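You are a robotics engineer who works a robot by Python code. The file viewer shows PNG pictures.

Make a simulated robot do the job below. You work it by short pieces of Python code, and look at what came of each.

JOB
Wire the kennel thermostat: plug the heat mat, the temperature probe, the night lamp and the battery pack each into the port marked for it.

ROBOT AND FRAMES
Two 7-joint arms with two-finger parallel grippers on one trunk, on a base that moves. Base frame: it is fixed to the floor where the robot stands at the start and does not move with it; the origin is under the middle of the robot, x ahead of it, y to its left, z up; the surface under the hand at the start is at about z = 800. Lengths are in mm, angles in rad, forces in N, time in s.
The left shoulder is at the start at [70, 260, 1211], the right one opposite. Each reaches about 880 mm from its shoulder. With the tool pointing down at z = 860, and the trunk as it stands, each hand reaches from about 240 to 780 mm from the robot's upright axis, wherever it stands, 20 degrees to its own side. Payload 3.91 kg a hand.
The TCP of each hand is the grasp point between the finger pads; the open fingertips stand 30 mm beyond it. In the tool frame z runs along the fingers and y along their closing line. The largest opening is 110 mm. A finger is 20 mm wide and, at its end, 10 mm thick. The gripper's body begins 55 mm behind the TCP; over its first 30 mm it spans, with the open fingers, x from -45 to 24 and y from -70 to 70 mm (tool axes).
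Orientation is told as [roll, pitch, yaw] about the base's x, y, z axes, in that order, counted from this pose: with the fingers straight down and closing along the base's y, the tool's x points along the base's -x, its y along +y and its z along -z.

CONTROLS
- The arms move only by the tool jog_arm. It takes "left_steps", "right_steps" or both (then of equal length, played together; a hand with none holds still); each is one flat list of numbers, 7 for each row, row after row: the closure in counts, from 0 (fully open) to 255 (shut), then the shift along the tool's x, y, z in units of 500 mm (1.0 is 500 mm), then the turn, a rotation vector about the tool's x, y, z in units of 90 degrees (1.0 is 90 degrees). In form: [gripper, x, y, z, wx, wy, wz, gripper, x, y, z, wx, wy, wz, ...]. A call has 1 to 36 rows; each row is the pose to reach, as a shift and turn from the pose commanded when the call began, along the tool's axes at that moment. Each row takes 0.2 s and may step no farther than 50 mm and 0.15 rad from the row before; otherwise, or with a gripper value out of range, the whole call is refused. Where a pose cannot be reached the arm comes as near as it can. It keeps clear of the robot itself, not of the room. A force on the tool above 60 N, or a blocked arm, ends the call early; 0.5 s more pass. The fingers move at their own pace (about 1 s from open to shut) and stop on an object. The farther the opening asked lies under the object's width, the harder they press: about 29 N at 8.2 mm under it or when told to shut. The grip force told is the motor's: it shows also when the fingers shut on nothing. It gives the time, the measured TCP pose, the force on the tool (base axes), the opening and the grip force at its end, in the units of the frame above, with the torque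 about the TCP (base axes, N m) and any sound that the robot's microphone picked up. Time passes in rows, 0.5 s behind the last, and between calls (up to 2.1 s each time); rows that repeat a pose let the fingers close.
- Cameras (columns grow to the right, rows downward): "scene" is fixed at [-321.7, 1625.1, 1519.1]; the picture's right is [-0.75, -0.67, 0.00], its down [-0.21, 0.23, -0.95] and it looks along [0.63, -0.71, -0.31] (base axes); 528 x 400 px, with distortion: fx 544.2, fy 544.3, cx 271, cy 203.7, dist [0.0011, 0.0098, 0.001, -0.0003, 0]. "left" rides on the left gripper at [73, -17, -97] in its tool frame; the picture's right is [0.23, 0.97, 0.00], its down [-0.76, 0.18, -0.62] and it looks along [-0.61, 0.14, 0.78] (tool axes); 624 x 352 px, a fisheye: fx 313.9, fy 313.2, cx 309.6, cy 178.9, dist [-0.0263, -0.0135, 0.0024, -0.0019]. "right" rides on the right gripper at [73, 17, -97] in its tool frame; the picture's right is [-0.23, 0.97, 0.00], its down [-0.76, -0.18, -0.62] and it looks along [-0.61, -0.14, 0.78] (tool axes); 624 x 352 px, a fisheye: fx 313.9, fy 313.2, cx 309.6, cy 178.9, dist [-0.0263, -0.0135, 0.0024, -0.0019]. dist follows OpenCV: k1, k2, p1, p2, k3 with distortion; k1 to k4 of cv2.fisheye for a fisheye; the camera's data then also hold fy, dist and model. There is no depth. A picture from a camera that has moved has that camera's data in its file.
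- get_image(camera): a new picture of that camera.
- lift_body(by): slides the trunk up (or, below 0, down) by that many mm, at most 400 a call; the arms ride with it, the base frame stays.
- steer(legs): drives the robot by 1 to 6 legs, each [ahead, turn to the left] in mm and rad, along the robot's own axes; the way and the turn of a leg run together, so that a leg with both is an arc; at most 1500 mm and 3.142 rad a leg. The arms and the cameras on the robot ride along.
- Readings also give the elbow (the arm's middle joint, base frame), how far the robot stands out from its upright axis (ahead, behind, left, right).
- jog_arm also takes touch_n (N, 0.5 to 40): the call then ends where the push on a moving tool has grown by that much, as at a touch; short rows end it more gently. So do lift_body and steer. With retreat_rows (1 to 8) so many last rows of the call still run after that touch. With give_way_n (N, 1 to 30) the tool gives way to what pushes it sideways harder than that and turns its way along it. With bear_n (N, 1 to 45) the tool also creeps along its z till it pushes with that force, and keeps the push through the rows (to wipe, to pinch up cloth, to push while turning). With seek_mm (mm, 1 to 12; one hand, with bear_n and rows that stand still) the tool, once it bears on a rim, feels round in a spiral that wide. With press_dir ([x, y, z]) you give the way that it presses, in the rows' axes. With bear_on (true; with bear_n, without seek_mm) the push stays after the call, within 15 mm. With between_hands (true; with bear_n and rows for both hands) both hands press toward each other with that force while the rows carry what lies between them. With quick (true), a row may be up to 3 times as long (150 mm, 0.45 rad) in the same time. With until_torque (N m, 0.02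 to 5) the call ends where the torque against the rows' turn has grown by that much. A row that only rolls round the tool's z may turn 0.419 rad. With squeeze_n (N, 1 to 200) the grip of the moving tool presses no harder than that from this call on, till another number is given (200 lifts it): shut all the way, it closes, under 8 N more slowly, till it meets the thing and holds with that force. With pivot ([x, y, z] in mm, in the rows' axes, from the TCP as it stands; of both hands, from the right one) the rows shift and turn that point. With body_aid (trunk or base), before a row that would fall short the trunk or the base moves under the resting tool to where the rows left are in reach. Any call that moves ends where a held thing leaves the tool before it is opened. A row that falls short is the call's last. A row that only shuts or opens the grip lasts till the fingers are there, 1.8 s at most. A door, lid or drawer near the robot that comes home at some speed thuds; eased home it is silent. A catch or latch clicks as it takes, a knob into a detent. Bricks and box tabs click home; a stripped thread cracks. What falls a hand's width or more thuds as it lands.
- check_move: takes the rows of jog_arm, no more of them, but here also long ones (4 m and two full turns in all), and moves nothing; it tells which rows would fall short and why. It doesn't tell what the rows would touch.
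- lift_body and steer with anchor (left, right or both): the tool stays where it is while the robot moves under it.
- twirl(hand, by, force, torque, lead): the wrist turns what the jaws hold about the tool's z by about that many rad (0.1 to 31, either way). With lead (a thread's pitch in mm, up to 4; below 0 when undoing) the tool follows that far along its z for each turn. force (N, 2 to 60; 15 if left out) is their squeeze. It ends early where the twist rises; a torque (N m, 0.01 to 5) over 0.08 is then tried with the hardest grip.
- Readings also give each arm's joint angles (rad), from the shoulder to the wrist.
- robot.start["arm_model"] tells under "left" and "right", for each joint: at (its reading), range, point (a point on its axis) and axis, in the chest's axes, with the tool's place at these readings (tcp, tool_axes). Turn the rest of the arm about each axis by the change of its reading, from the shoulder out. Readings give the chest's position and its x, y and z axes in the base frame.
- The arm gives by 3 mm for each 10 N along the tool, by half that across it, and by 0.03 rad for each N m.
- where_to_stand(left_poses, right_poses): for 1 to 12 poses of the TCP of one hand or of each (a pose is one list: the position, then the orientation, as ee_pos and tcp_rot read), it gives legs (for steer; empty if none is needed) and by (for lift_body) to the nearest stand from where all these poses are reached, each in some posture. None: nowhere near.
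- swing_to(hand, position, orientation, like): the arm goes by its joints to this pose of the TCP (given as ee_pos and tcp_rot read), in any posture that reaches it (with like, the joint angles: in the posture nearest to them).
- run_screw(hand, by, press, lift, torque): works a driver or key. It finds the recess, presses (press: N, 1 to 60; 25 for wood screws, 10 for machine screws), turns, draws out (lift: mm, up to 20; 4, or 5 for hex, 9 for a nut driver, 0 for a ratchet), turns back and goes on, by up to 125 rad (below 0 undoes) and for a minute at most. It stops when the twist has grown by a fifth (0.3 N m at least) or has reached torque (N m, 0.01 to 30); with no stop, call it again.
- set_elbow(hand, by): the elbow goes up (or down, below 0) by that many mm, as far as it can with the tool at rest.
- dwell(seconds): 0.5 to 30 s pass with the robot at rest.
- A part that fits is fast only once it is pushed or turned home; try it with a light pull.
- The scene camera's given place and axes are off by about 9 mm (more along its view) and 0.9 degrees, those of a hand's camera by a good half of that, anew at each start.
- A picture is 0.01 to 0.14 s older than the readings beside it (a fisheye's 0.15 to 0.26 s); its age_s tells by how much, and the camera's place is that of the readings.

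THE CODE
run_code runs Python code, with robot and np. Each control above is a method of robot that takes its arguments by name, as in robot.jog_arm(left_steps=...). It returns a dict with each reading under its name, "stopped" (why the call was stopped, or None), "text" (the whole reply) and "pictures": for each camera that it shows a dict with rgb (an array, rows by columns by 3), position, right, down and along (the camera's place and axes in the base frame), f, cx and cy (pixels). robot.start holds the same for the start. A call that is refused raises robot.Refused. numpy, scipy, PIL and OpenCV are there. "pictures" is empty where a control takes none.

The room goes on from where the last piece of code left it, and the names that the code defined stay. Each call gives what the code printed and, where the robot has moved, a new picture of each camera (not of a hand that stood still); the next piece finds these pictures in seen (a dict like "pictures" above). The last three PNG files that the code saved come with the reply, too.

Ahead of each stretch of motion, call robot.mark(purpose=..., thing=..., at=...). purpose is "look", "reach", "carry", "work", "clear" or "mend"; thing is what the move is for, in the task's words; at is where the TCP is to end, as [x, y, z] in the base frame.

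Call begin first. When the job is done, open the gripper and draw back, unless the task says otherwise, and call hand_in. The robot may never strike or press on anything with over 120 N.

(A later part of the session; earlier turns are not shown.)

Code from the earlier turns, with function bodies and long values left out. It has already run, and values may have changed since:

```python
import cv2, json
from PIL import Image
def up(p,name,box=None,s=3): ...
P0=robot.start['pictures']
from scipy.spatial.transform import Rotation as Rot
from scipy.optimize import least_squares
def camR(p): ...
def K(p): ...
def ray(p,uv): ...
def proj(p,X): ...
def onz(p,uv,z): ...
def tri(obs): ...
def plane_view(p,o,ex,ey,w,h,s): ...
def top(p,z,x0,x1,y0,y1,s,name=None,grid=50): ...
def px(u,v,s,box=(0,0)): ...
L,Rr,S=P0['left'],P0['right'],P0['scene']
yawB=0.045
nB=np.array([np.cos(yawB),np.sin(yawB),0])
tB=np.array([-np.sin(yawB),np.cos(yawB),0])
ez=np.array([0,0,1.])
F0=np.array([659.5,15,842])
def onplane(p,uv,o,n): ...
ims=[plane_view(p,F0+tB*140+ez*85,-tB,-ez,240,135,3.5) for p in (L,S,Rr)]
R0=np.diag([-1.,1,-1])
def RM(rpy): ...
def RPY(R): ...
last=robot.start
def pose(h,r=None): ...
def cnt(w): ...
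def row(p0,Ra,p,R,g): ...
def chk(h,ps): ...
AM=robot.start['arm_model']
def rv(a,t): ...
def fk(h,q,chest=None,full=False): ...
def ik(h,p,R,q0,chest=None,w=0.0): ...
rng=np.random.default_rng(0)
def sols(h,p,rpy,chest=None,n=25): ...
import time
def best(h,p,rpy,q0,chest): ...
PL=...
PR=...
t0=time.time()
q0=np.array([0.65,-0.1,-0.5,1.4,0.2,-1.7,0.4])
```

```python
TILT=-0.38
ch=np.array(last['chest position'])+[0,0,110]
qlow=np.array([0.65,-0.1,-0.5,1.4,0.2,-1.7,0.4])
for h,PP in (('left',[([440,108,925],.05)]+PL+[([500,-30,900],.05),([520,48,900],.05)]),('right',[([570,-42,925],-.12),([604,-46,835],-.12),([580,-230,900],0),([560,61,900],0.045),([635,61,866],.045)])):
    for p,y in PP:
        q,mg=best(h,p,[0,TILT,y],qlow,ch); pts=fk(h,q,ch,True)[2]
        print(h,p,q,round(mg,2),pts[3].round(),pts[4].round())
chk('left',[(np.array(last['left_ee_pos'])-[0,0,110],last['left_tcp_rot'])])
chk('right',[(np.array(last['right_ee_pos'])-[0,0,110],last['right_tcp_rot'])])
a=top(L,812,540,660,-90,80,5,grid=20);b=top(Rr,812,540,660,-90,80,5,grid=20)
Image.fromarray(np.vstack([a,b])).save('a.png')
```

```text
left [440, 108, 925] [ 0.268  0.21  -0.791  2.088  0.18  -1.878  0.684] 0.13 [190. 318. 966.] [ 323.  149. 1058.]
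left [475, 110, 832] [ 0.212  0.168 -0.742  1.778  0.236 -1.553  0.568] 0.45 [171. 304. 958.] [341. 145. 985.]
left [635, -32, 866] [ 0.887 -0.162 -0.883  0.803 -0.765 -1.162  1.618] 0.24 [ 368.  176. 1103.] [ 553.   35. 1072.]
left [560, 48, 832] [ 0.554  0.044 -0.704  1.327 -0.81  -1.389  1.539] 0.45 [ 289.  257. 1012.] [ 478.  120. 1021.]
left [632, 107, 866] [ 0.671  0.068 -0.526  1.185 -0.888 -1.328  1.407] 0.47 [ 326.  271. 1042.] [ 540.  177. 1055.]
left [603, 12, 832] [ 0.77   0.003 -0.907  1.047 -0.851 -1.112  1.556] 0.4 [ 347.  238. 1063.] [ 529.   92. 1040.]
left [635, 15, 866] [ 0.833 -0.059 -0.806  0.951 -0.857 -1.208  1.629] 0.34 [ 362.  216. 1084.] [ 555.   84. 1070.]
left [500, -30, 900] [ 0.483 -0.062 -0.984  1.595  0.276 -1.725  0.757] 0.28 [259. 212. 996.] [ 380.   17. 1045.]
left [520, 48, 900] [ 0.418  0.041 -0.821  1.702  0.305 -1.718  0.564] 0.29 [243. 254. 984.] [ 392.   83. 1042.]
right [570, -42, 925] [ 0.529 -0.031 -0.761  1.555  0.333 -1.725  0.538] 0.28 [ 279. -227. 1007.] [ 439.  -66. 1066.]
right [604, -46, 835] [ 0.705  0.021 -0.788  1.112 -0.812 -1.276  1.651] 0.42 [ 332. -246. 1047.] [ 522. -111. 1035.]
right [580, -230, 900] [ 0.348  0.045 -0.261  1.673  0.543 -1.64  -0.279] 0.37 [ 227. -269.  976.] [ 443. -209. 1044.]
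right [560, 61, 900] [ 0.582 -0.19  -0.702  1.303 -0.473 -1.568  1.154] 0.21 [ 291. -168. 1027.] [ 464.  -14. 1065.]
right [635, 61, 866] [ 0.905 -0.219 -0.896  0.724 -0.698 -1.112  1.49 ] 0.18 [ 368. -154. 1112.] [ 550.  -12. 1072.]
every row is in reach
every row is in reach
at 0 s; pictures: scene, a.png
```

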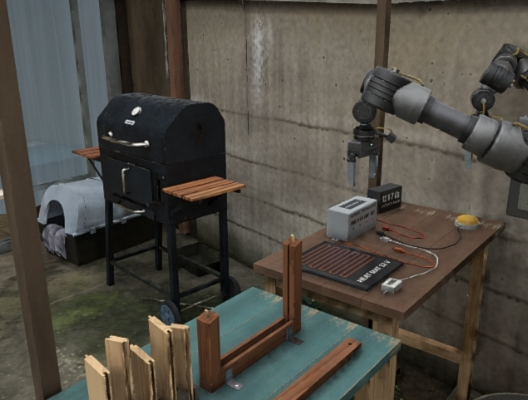

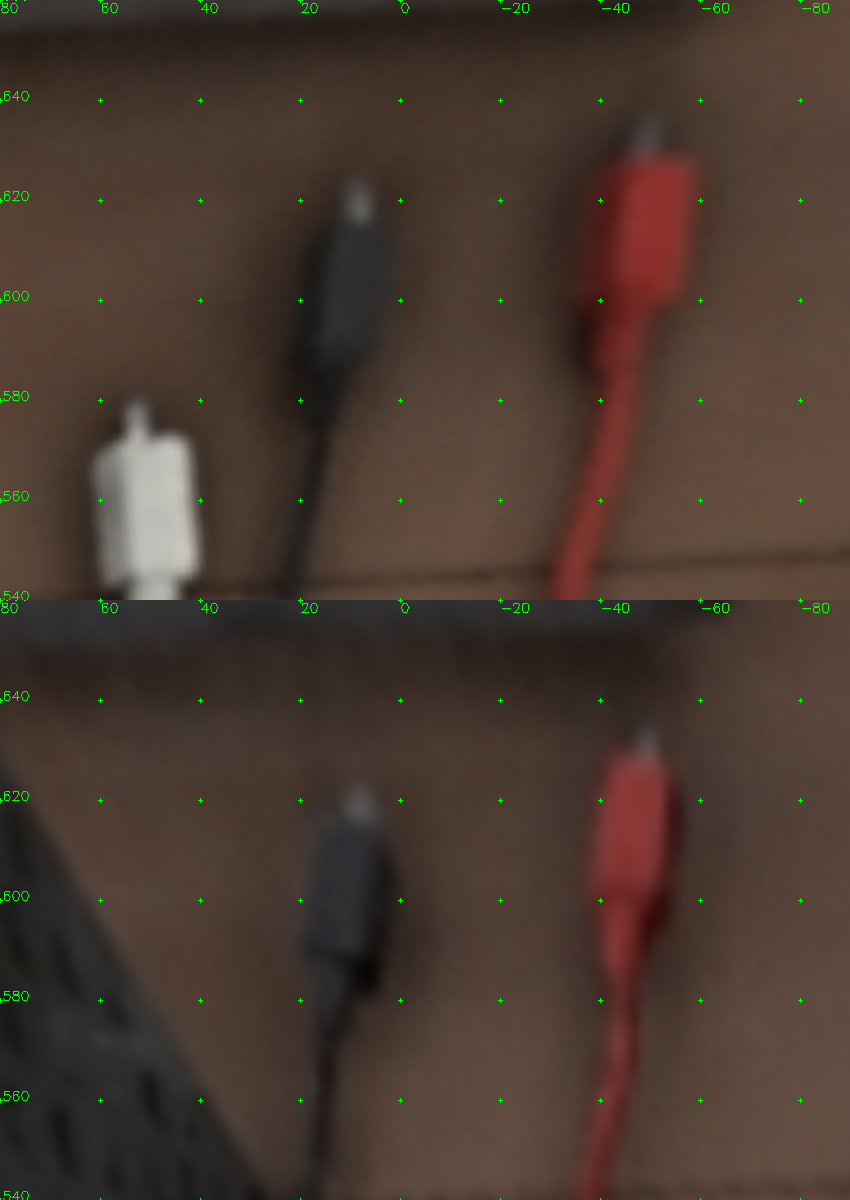

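```python
LOG=[]
def note(r,tag=''):
    global last
    last=r
    print(tag,'t',r['t'],'stopped',r['stopped'])
    for h in('left','right'):
        print('  ',h,r[h+'_ee_pos'],r[h+'_tcp_rot'],'F',r[h+'_contact_force'],'T',r[h+'_wrist_torque'],'w',r[h+'_grip_width'],r[h+'_gripper_force'],'q',r[h+'_joint angles'],'el',r[h+'_elbow'])
    ex=[k for k in r if k not in robot.start]
    if ex: print('  ',{k:r[k] for k in ex})
    return r
V={}
def snap(h,name):
    r=robot.get_image(camera=h); p=r['pictures'][h]
    if h!='scene':
        src=r if h+'_ee_pos' in r else last
        p['tcp'],p['R']=pose(h,src); p['w']=src[h+'_grip_width']
    p['h']=h; V[name]=p; return p
for h in('left','right'):
    p=P0[h];p['tcp'],p['R']=pose(h,robot.start);p['w']=110;p['h']=h;V[h[0]+'0']=p
robot.mark(purpose='reach',thing='battery pack plug',at=[565,-41,935])
note(robot.lift_body(by=110,anchor='both'),'lift')
print(last['chest position'])
q,mg=best('right',[565,-41,935],[0,TILT,-.13],qlow,np.array(last['chest position']));print(q,mg)
note(robot.swing_to(hand='right',position=[565,-41,935],orientation=[0,TILT,-.13],like=[float(x) for x in q]),'swing')
print(last['text'])
p=snap('right','r1');up(p,'a.png',None,2.5)
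```

```text
lift t 2.0 stopped None
   left [548.3, 236.8, 1091.8] [0.0, 0.003, 0.0] F [0.3, 0.0, -0.6] T [-0.01, -0.03, -0.01] w 109.9 0.0 q [1.864, 0.506, -1.944, 1.686, -1.316, 0.23, 2.731] el [401.6, 419.6, 1408.2]
   right [355.4, -155.4, 1101.8] [0.002, 0.0, 0.0] F [-0.4, 0.1, -0.4] T [0.01, -0.02, 0.01] w 110.1 0.1 q [1.887, 0.391, -1.759, 2.457, -1.302, 0.134, -2.656] el [411.4, -375.8, 1427.1]
[-0.5, 0.6, 1319.6]
[ 0.54  -0.023 -0.776  1.592  0.326 -1.769  0.569] 0.2382170546072353
swing t 6.6 stopped None
   left [548.4, 236.9, 1092.1] [0.0, 0.003, 0.0] F [-0.4, 0.4, -0.4] T [0.0, 0.03, 0.0] w 109.9 0.1 q [1.862, 0.508, -1.946, 1.686, -1.314, 0.227, 2.731] el [402.1, 418.4, 1406.0]
   right [565.8, -40.6, 935.1] [-0.004, -0.378, -0.129] F [-0.6, -1.1, 0.0] T [0.01, 0.02, 0.01] w 110.1 0.1 q [0.539, -0.023, -0.778, 1.592, 0.318, -1.77, 0.579] el [281.7, -230.2, 1008.2]
t: 6.6
left_ee_pos: [548.4, 236.9, 1092.1]
left_tcp_rot: [0.0, 0.003, 0.0]
left_contact_force: [-0.4, 0.4, -0.4]
left_wrist_torque: [0.0, 0.03, 0.0]
left_grip_width: 109.9
left_gripper_force: 0.1
left_joint angles: [1.862, 0.508, -1.946, 1.686, -1.314, 0.227, 2.731]
left_elbow: [402.1, 418.4, 1406.0]
right_ee_pos: [565.8, -40.6, 935.1]
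right_tcp_rot: [-0.004, -0.378, -0.129]
right_contact_force: [-0.6, -1.1, 0.0]
right_wrist_torque: [0.01, 0.02, 0.01]
right_grip_width: 110.1
right_gripper_force: 0.1
right_joint angles: [0.539, -0.023, -0.778, 1.592, 0.318, -1.77, 0.579]
right_elbow: [281.7, -230.2, 1008.2]
trunk travel left (down, up): [-831.0, 109.0]
robot x, y, heading: [-0.3, -0.8, 0.005]
stands out: [600.0, 284.0, 496.0, 328.0]
chest position: [1.3, 0.6, 1321.8]
chest axes: [[1.0, 0.0, -0.0002], [0.0, 1.0, -0.0002], [0.0002, 0.0002, 1.0]]
at 7 s; pictures: scene, right, a.png
```

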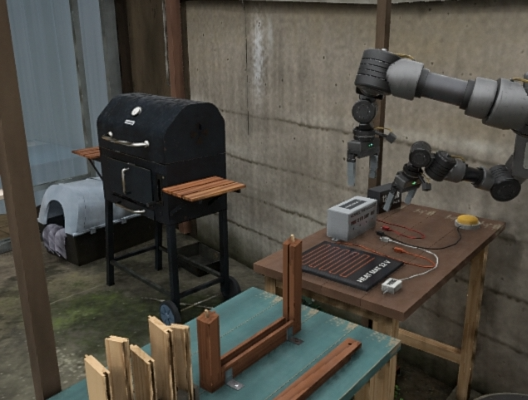

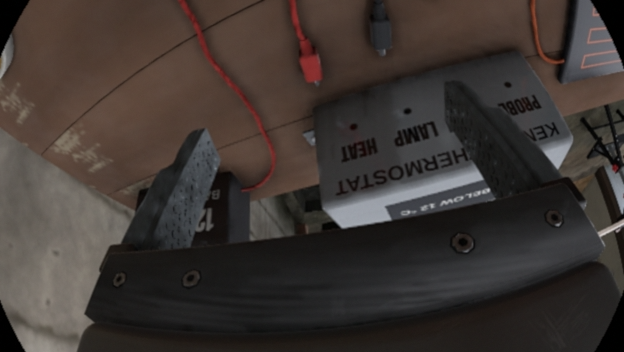

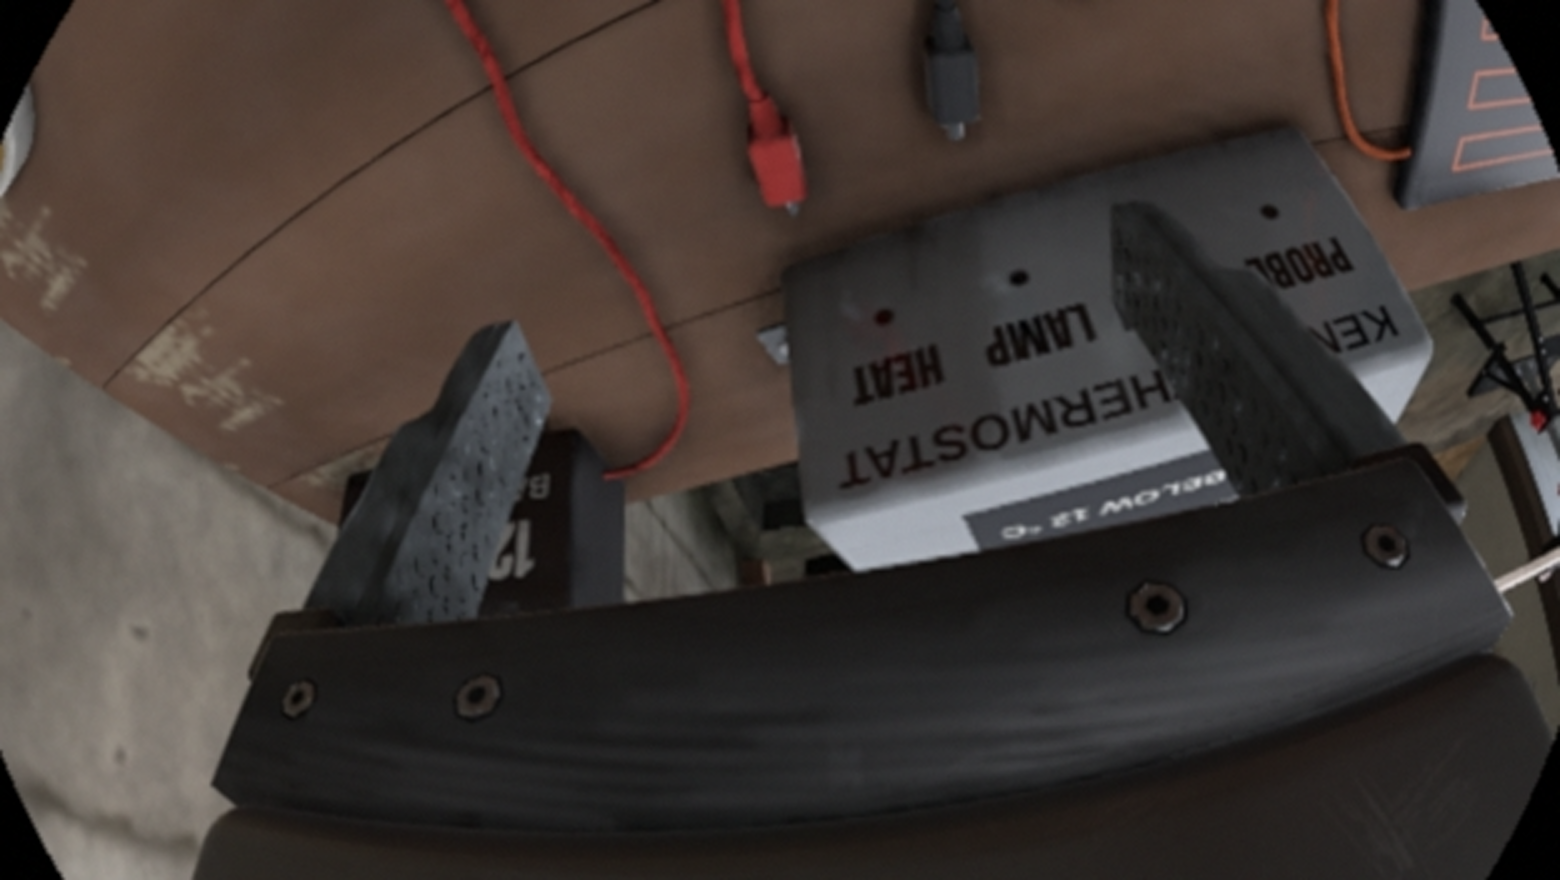

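```python
def blob(p,uv,r=6):
    g=p['rgb'].astype(float)[...,1:].mean(2); u,v=np.round(uv).astype(int)
    for it in range(3):
        w=g[v-r:v+r+1,u-r:u+r+1]; yy,xx=np.mgrid[-r:r+1,-r:r+1]
        m=np.hypot(xx,yy)>=r-0.6; A=np.c_[np.ones(m.sum()),xx[m],yy[m]]; c=np.linalg.lstsq(A,w[m],rcond=None)[0]
        d=(c[0]+c[1]*xx+c[2]*yy)-w; d=np.clip(d/d[~m].max()-0.25,0,0.5)*(~m)
        cu,cv=u+(d*xx).sum()/d.sum(),v+(d*yy).sum()/d.sum(); u,v=int(round(cu)),int(round(cv))
    return np.array([cu,cv])
OBS={}
def ob(v,name,uv,r=None):
    if r: uv=blob(V[v],uv,r)
    OBS[(v,name)]=np.array(uv,float); return uv
for v,n,uv,r in [('l0','heat',(254,239),4),('l0','lamp',(320,242),4),('l0','v12',(392,247),4),('r0','heat',(1060,517),5),('r0','lamp',(1123,502),5),('r0','v12',(1184,487),4),('r1','heat',(883,316),8),('r1','lamp',(1018,277),8),('r1','probe',(1270,211),7)]:
    print(v,n,px(*uv,2.5),ob(v,n,px(*uv,2.5),r))
for n in('heat','lamp'):
    print(n,tri([(V[v],OBS[v,n]) for v in('r0','r1')]),tri([(V[v],OBS[v,n]) for v in('r0','r1','l0')]))
print('red tip',tri([(V['r1'],px(794,212,2.5)),(Rr,px(1023,464,2.5)),(L,px(255,175,2.5))]))
def draw(p,segs,box,s,name=None,flip=True):
    im=cv2.resize(np.ascontiguousarray(p['rgb'][box[1]:box[3],box[0]:box[2]]),None,fx=s,fy=s,interpolation=cv2.INTER_CUBIC)
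    im=(255*(im/255.)**0.7).astype(np.uint8)
    for sg in segs:
        uv=(proj(p,np.array(sg,float))-box[:2]+.5)*s-.5
        cv2.polylines(im,[np.round(uv*16).astype(np.int32)],False,(0,255,0),1,cv2.LINE_AA,4)
    if name: Image.fromarray(im).save(name)
    return im
def fingers(p,w=None):
    w=p['w'] if w is None else w; out=[]
    for s in(-1,1):
        out.append([p['tcp']+p['R']@np.array(a) for a in[(10,s*w/2,0),(10,s*w/2,15),(10,s*w/2,30),(-10,s*w/2,30),(-10,s*w/2,15),(-10,s*w/2,0)]])
        out.append([p['tcp']+p['R']@np.array(a) for a in[(10,s*w/2,30),(10,s*(w/2+10),30)]])
    return out
draw(V['r1'],fingers(V['r1']),(140,0,540,220),4,'a.png')
top(V['r1'],818,560,680,-90,50,7,'b.png',grid=10)
```

```text
l0 heat [101.3  95.3] [101.353  95.228]
l0 lamp [127.7  96.5] [127.33   96.655]
l0 v12 [156.5  98.5] [156.475  98.763]
r0 heat [423.7 206.5] [423.698 206.46 ]
r0 lamp [448.9 200.5] [449.032 200.471]
r0 v12 [473.3 194.5] [473.131 194.465]
r1 heat [352.9 126.1] [353.137 126.448]
r1 lamp [406.9 110.5] [407.142 110.803]
r1 probe [507.7  84.1] [507.417  84.331]
heat (array([660.628, -30.766, 842.379]), [array([0., 0.]), array([-0. , -0.1])]) (array([661.908, -30.934, 841.985]), [array([-0.2,  0.4]), array([0. , 0.6]), array([ 0.5, -0.7])])
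lamp (array([655.738,  13.95 , 844.944]), [array([-0.1, -0.1]), array([0.2, 0.2])]) (array([659.725,  14.787, 841.976]), [array([-0.3,  0.3]), array([0.6, 0.3]), array([ 0.3, -0.5])])
red tip (array([635.878, -49.225, 811.315]), [array([0.3, 1.1]), array([-0.2,  0.2]), array([ 0.5, -0.7])])
at 7 s; pictures: a.png, b.png
```

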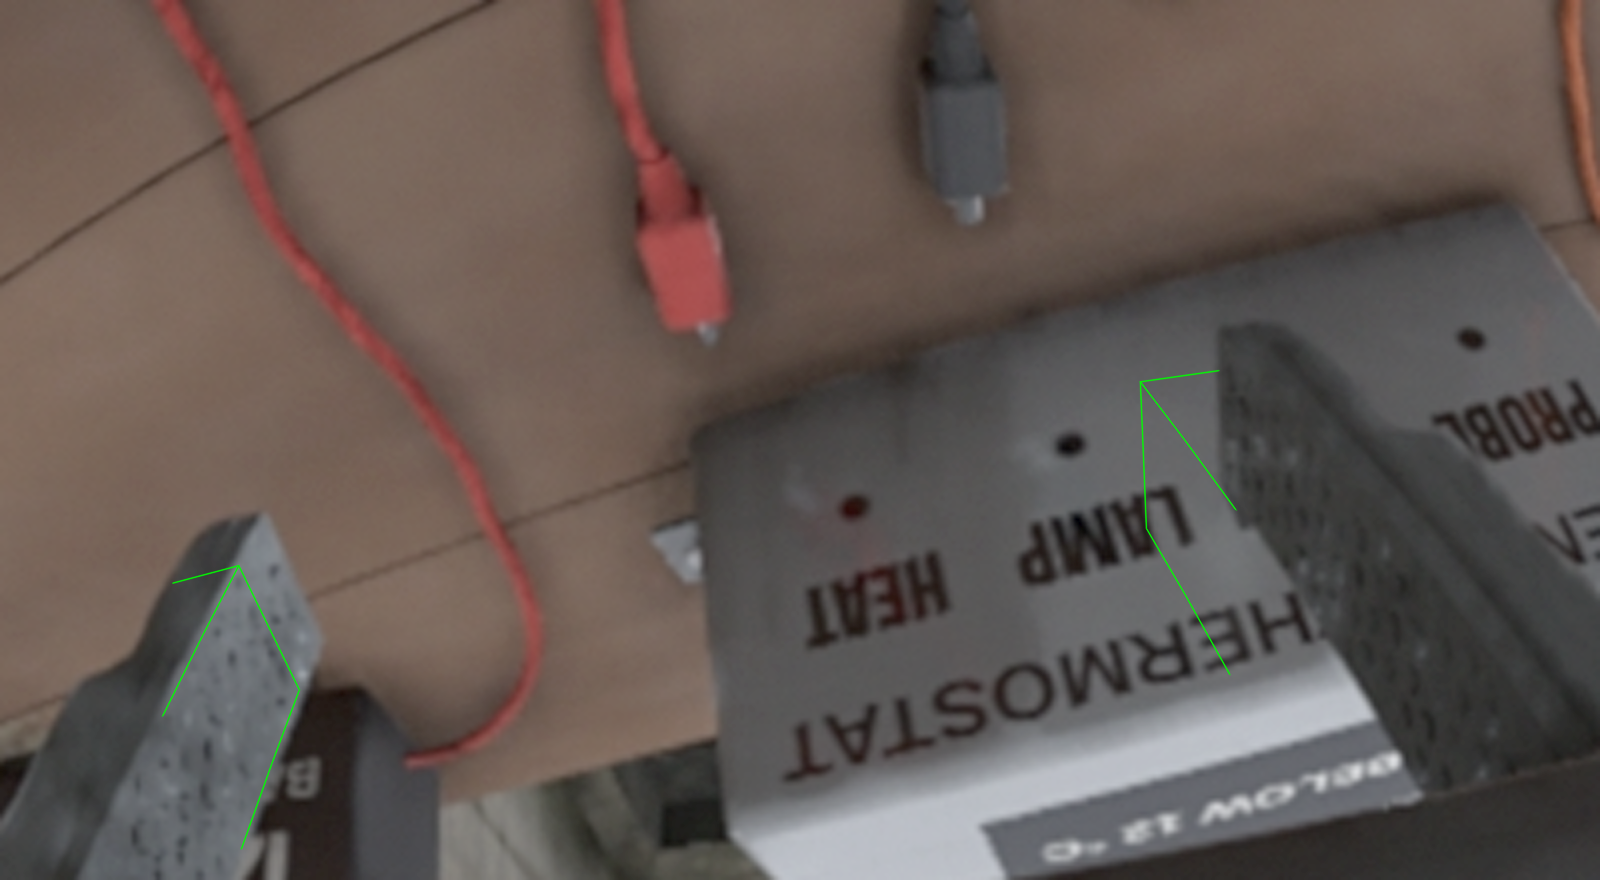

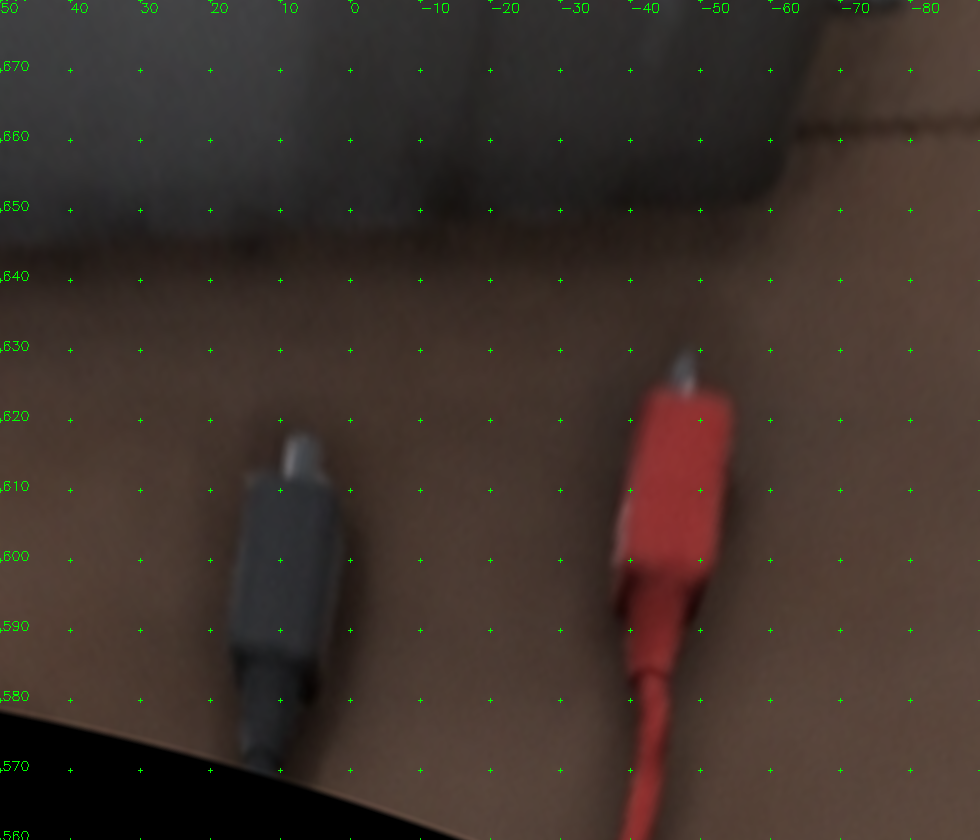

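```python
draw(V['l0'],fingers(V['l0']),(120,40,520,260),4,'a.png')
a=draw(V['r0'],[],(175,115,245,185),10);b=draw(V['r0'],[],(425,70,495,140),10)
c=draw(V['l0'],[],(165,75,235,145),10);d=draw(V['l0'],[],(420,130,490,200),10)
Image.fromarray(np.vstack([np.hstack([a,b]),np.hstack([c,d])])).save('b.png')
for v in('r0','r1','l0'):
    p=V[v];print(v,p['R'].T@(p['position']-p['tcp']),(p['R'].T@camR(p)).T.ravel())
```

```text
r0 [ 72.7    17.194 -96.766] [-0.227  0.974 -0.001 -0.76  -0.178 -0.625 -0.609 -0.141  0.781]
r1 [ 73.183  15.575 -97.339] [-0.226  0.974 -0.002 -0.761 -0.177 -0.624 -0.608 -0.14   0.781]
l0 [ 72.988 -15.2   -95.881] [ 0.226  0.974  0.    -0.762  0.177 -0.623 -0.607  0.141  0.782]
at 7 s; pictures: a.png, b.png
```

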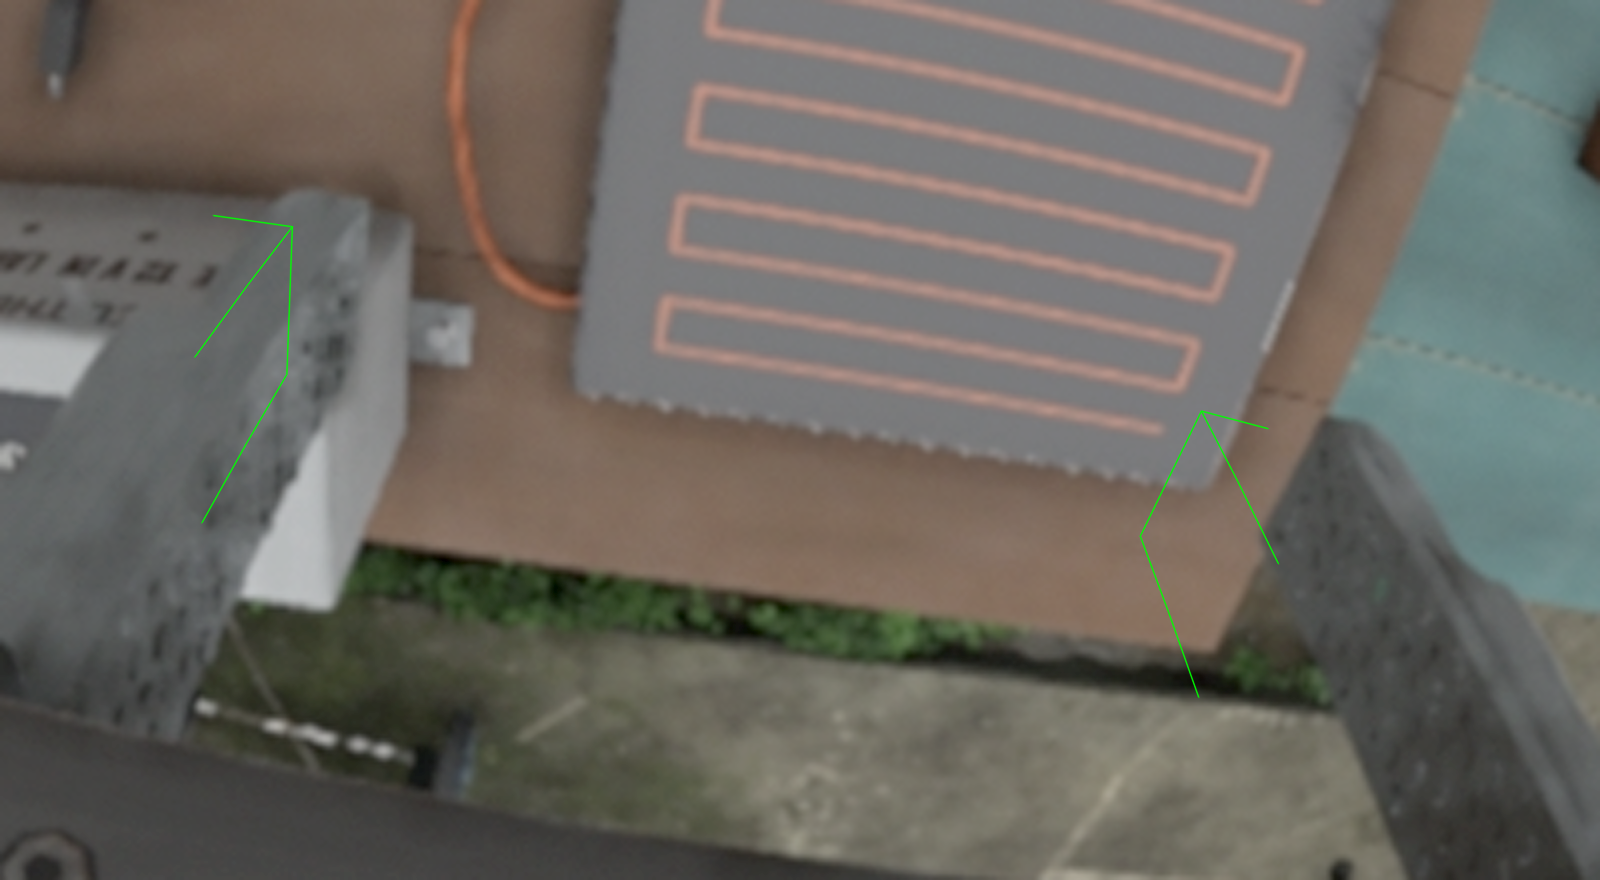

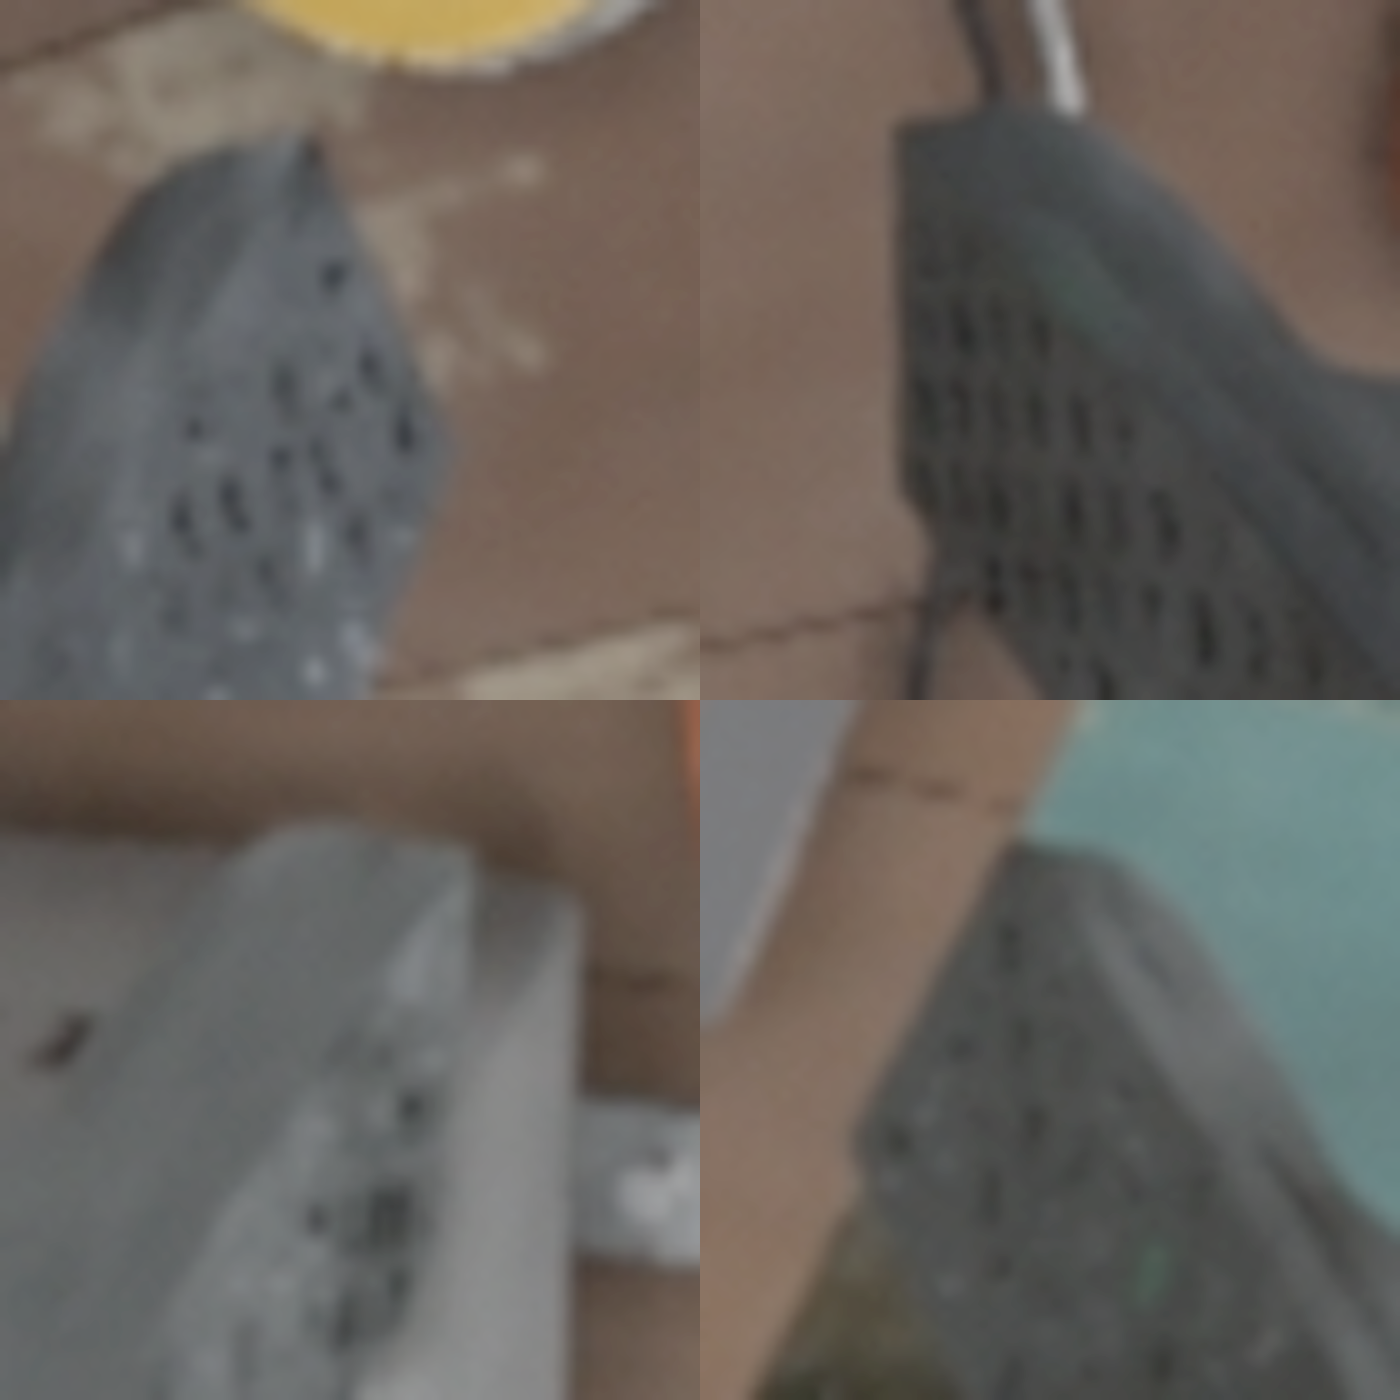

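```python
NOM={'right':(np.array([73,17,-97.]),V['r0']['R'].T@camR(V['r0'])),'left':(np.array([73,-17,-97.]),V['l0']['R'].T@camR(V['l0']))}
FOBS=[('right',110,1,-1,px(317,130,10,(175,115))),('right',110,-1,-1,px(461,450,10,(175,115))),('right',110,1,1,px(193,124,10,(425,70))),('right',110,-1,1,px(200,492,10,(425,70))),
('left',110,1,-1,px(476,150,10,(165,75))),('left',110,1,1,px(308,140,10,(420,130))),('left',110,-1,1,px(148,448,10,(420,130)))]
def camtool(h,e):
    t,R=NOM[h]; R=Rot.from_rotvec(e[3:]).as_matrix()@R; q=dict(V[h[0]+'0'])
    q.update(position=t+e[:3],right=R[:,0],down=R[:,1],along=R[:,2]); return q
for h in('right','left'):
    def f(e): return np.r_[np.concatenate([(proj(camtool(h,e),[10*sx,sy*w/2,30])-uv)/0.7 for hh,w,sx,sy,uv in FOBS if hh==h]),e[:3]/6,e[3:]/0.009]
    s=least_squares(f,np.zeros(6),x_scale=[1,1,1,.002,.002,.002]);print(h,s.x,s.fun)
```

```text
right [-6.763 -9.253  3.822  0.005 -0.006 -0.005] [-0.384 -1.039  0.949  1.277 -0.132 -1.36  -0.459  1.286 -1.127 -1.542  0.637  0.608 -0.682 -0.587]
left [-8.022 -8.687  9.157  0.005 -0.002 -0.   ] [ 0.221  0.255  0.813 -1.214 -1.156  0.963 -1.337 -1.448  1.526  0.567 -0.242 -0.043]
at 7 s; pictures: none, as the robot has not moved
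```

```python
from scipy.spatial.transform import Slerp
from scipy.interpolate import PchipInterpolator
CMD={'right':[np.array([565,-41,935.]),RM([0,TILT,-.13]),110.],'left':[*pose('left'),110.]}
def plan(h,wps,w=None,n=None,v=25,wspan=(0,0.7)):
    p0,Ra,w0=CMD[h]; w=w0 if w is None else w
    ps=[p0]+[np.array(a,float) for a,b in wps]; Rs=[Ra]
    for a,b in wps: Rs.append(Rs[-1] if b is None else (RM(b) if np.ndim(b)==1 else b))
    d=[max(np.linalg.norm(ps[i+1]-ps[i]),330*Rot.from_matrix(Rs[i].T@Rs[i+1]).magnitude(),1e-3) for i in range(len(wps))]
    s=np.r_[0,np.cumsum(d)]; n=n or max(2,int(np.ceil(1.3*s[-1]/v)))
    f=PchipInterpolator(s,np.array(ps)); sl=Slerp(s,Rot.from_matrix(Rs)); rows=[]
    for i in range(1,n+1):
        u=i/n; e=min((0.4*u+0.6*(3*u*u-2*u**3))*s[-1],s[-1])
        rows+=row(p0,Ra,f(e),sl(e).as_matrix(),cnt(w if u>wspan[0] else w0))
    return [float(x) for x in rows],[ps[-1],Rs[-1],w]
def go(h,wps,w=None,n=None,v=25,wspan=(0,0.7),check=True,**kw):
    rows,end=plan(h,wps,w,n,v,wspan)
    if check:
        c=robot.check_move(**{h+'_steps':rows})['text']
        if 'every row' not in c: print('NOT MOVED',c); raise RuntimeError(c)
    r=robot.jog_arm(**{h+'_steps':rows},**kw); brief(r,h)
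    CMD[h]=end
    if r['stopped'] or 'bear_n' in kw: CMD[h]=[pose(h)[0],end[1],end[2]]
    return r
def brief(r,h):
    global last
    last=r
    print('t',r['t'],'stopped',r['stopped'],h,r[h+'_ee_pos'],r[h+'_tcp_rot'],'F',r[h+'_contact_force'],'T',r[h+'_wrist_torque'],'w',r[h+'_grip_width'],r[h+'_gripper_force'],'q',r[h+'_joint angles'],'el',r[h+'_elbow'],'chest',r['chest position'])
    for ln in r['text'].split('\n'):
        if ln.split(':')[0] not in robot.start: print('   >>',ln)
robot.mark(purpose='reach',thing='battery pack plug',at=[606,-54,833])
go('right',[([594,-52,872],None)],w=40,n=5)
p=snap('right','r2');up(p,'a.png',None,2.5)
print(p['R'].T@(p['position']-p['tcp']))
```

```text
t 8.0 stopped None right [592.9, -50.5, 871.7] [-0.004, -0.376, -0.131] F [-0.2, 0.3, -0.2] T [0.0, 0.01, -0.02] w 40.4 0.0 q [0.504, -0.068, -0.679, 1.363, 0.286, -1.538, 0.517] el [273.3, -214.0, 1003.1] chest [1.3, 0.6, 1321.8]
   >> right joints allow a turn about the tool's z of: [1.396, -6.283]
[ 71.783  15.903 -96.565]
at 8 s; pictures: scene, right, a.png
```

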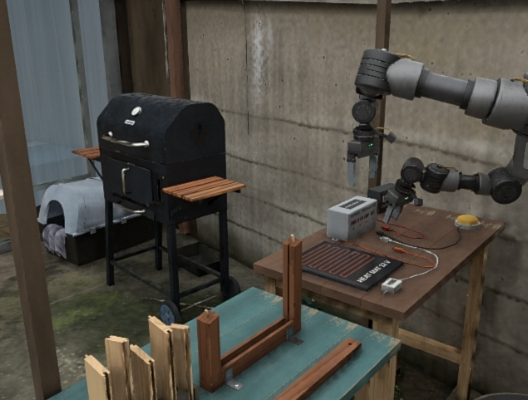

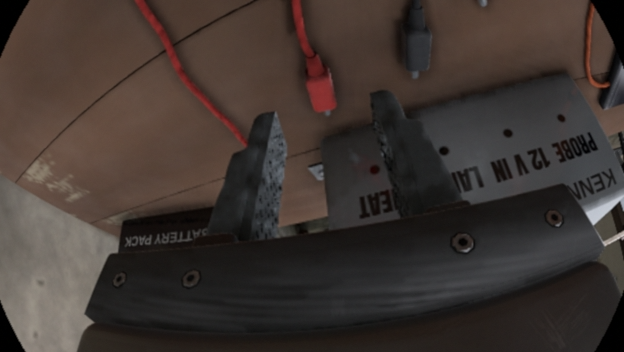

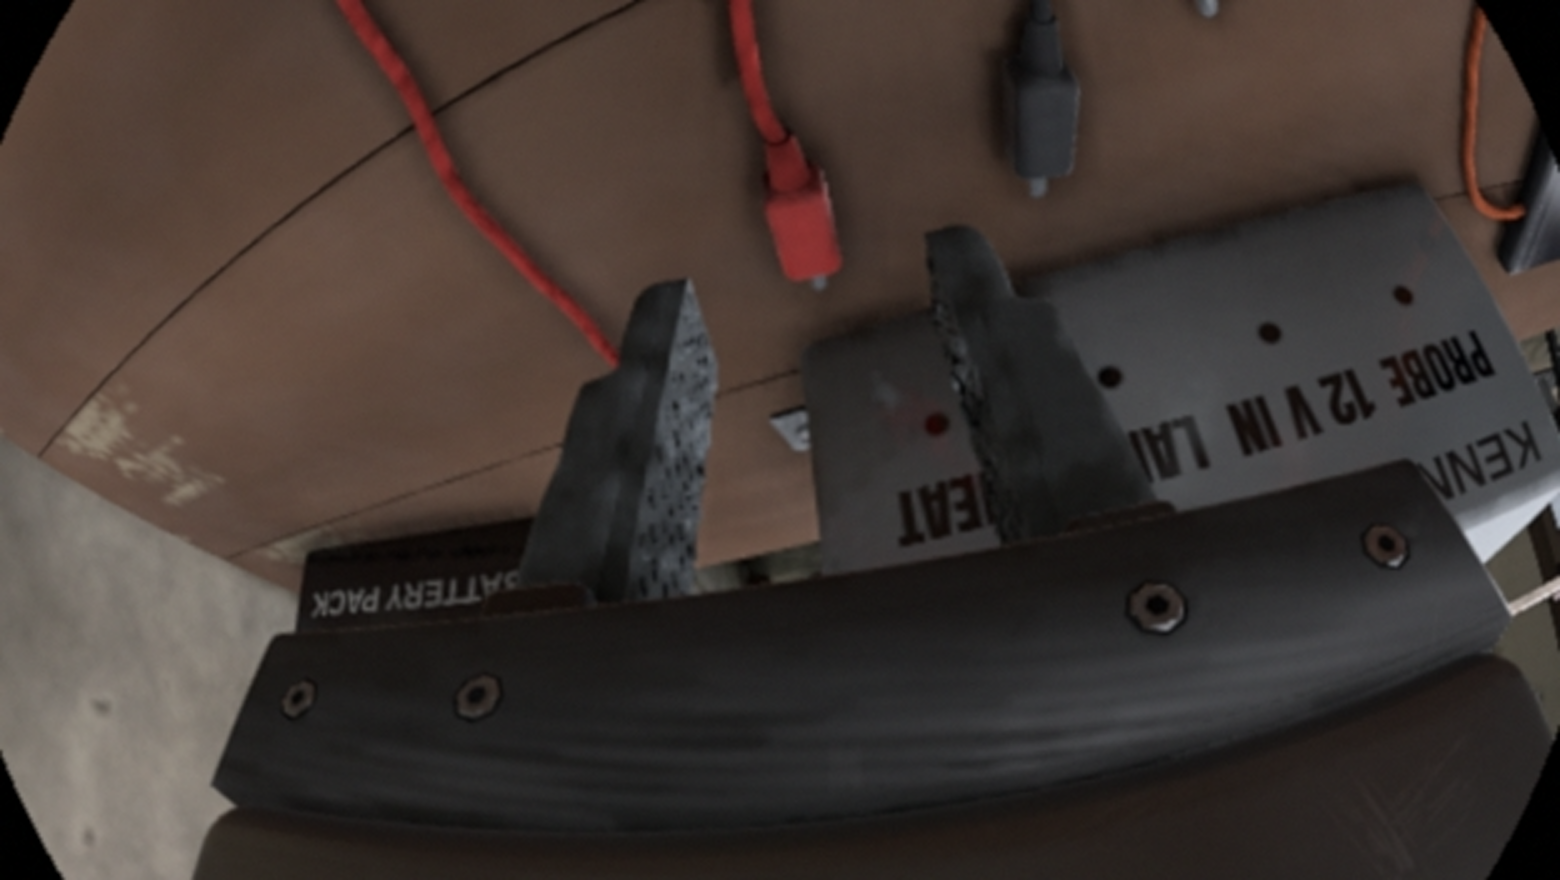

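```python
for v,n,uv,r in [('r2','heat',(936,424),7),('r2','lamp',(1110,376),7),('r2','v12',(1270,331),8),('r2','probe',(1403,295),8)]:
    print(v,n,px(*uv,2.5),ob(v,n,px(*uv,2.5),r))
a=draw(V['r1'],[],(280,25,350,95),10);b=draw(V['r2'],[],(285,50,355,120),10)
c=draw(V['r2'],[],(240,100,310,170),10);d=draw(V['r2'],[],(365,35,435,105),10)
Image.fromarray(np.vstack([np.hstack([a,b]),np.hstack([c,d])])).save('b.png')
for i in range(3):
    r=robot.get_image(camera='right');print(r['pictures']['right']['position'],r['pictures']['right']['along'],r.get('right_ee_pos'),r.get('t'),np.abs(r['pictures']['right']['rgb'].astype(int)-V['r2']['rgb']).mean())
```

```text
r2 heat [374.1 169.3] [374.25  169.343]
r2 lamp [443.7 150.1] [443.635 150.347]
r2 v12 [507.7 132.1] [507.434 132.811]
r2 probe [560.9 117.7] [560.831 117.761]
[493.7 -21.  935.1] [ 0.826 -0.253 -0.504] None None 1.5560457337801088
[493.7 -21.  935.1] [ 0.826 -0.253 -0.504] None None 4.342331063034188
[493.7 -21.  935.1] [ 0.826 -0.253 -0.504] None None 0.7913950199106449
at 8 s; pictures: b.png
```

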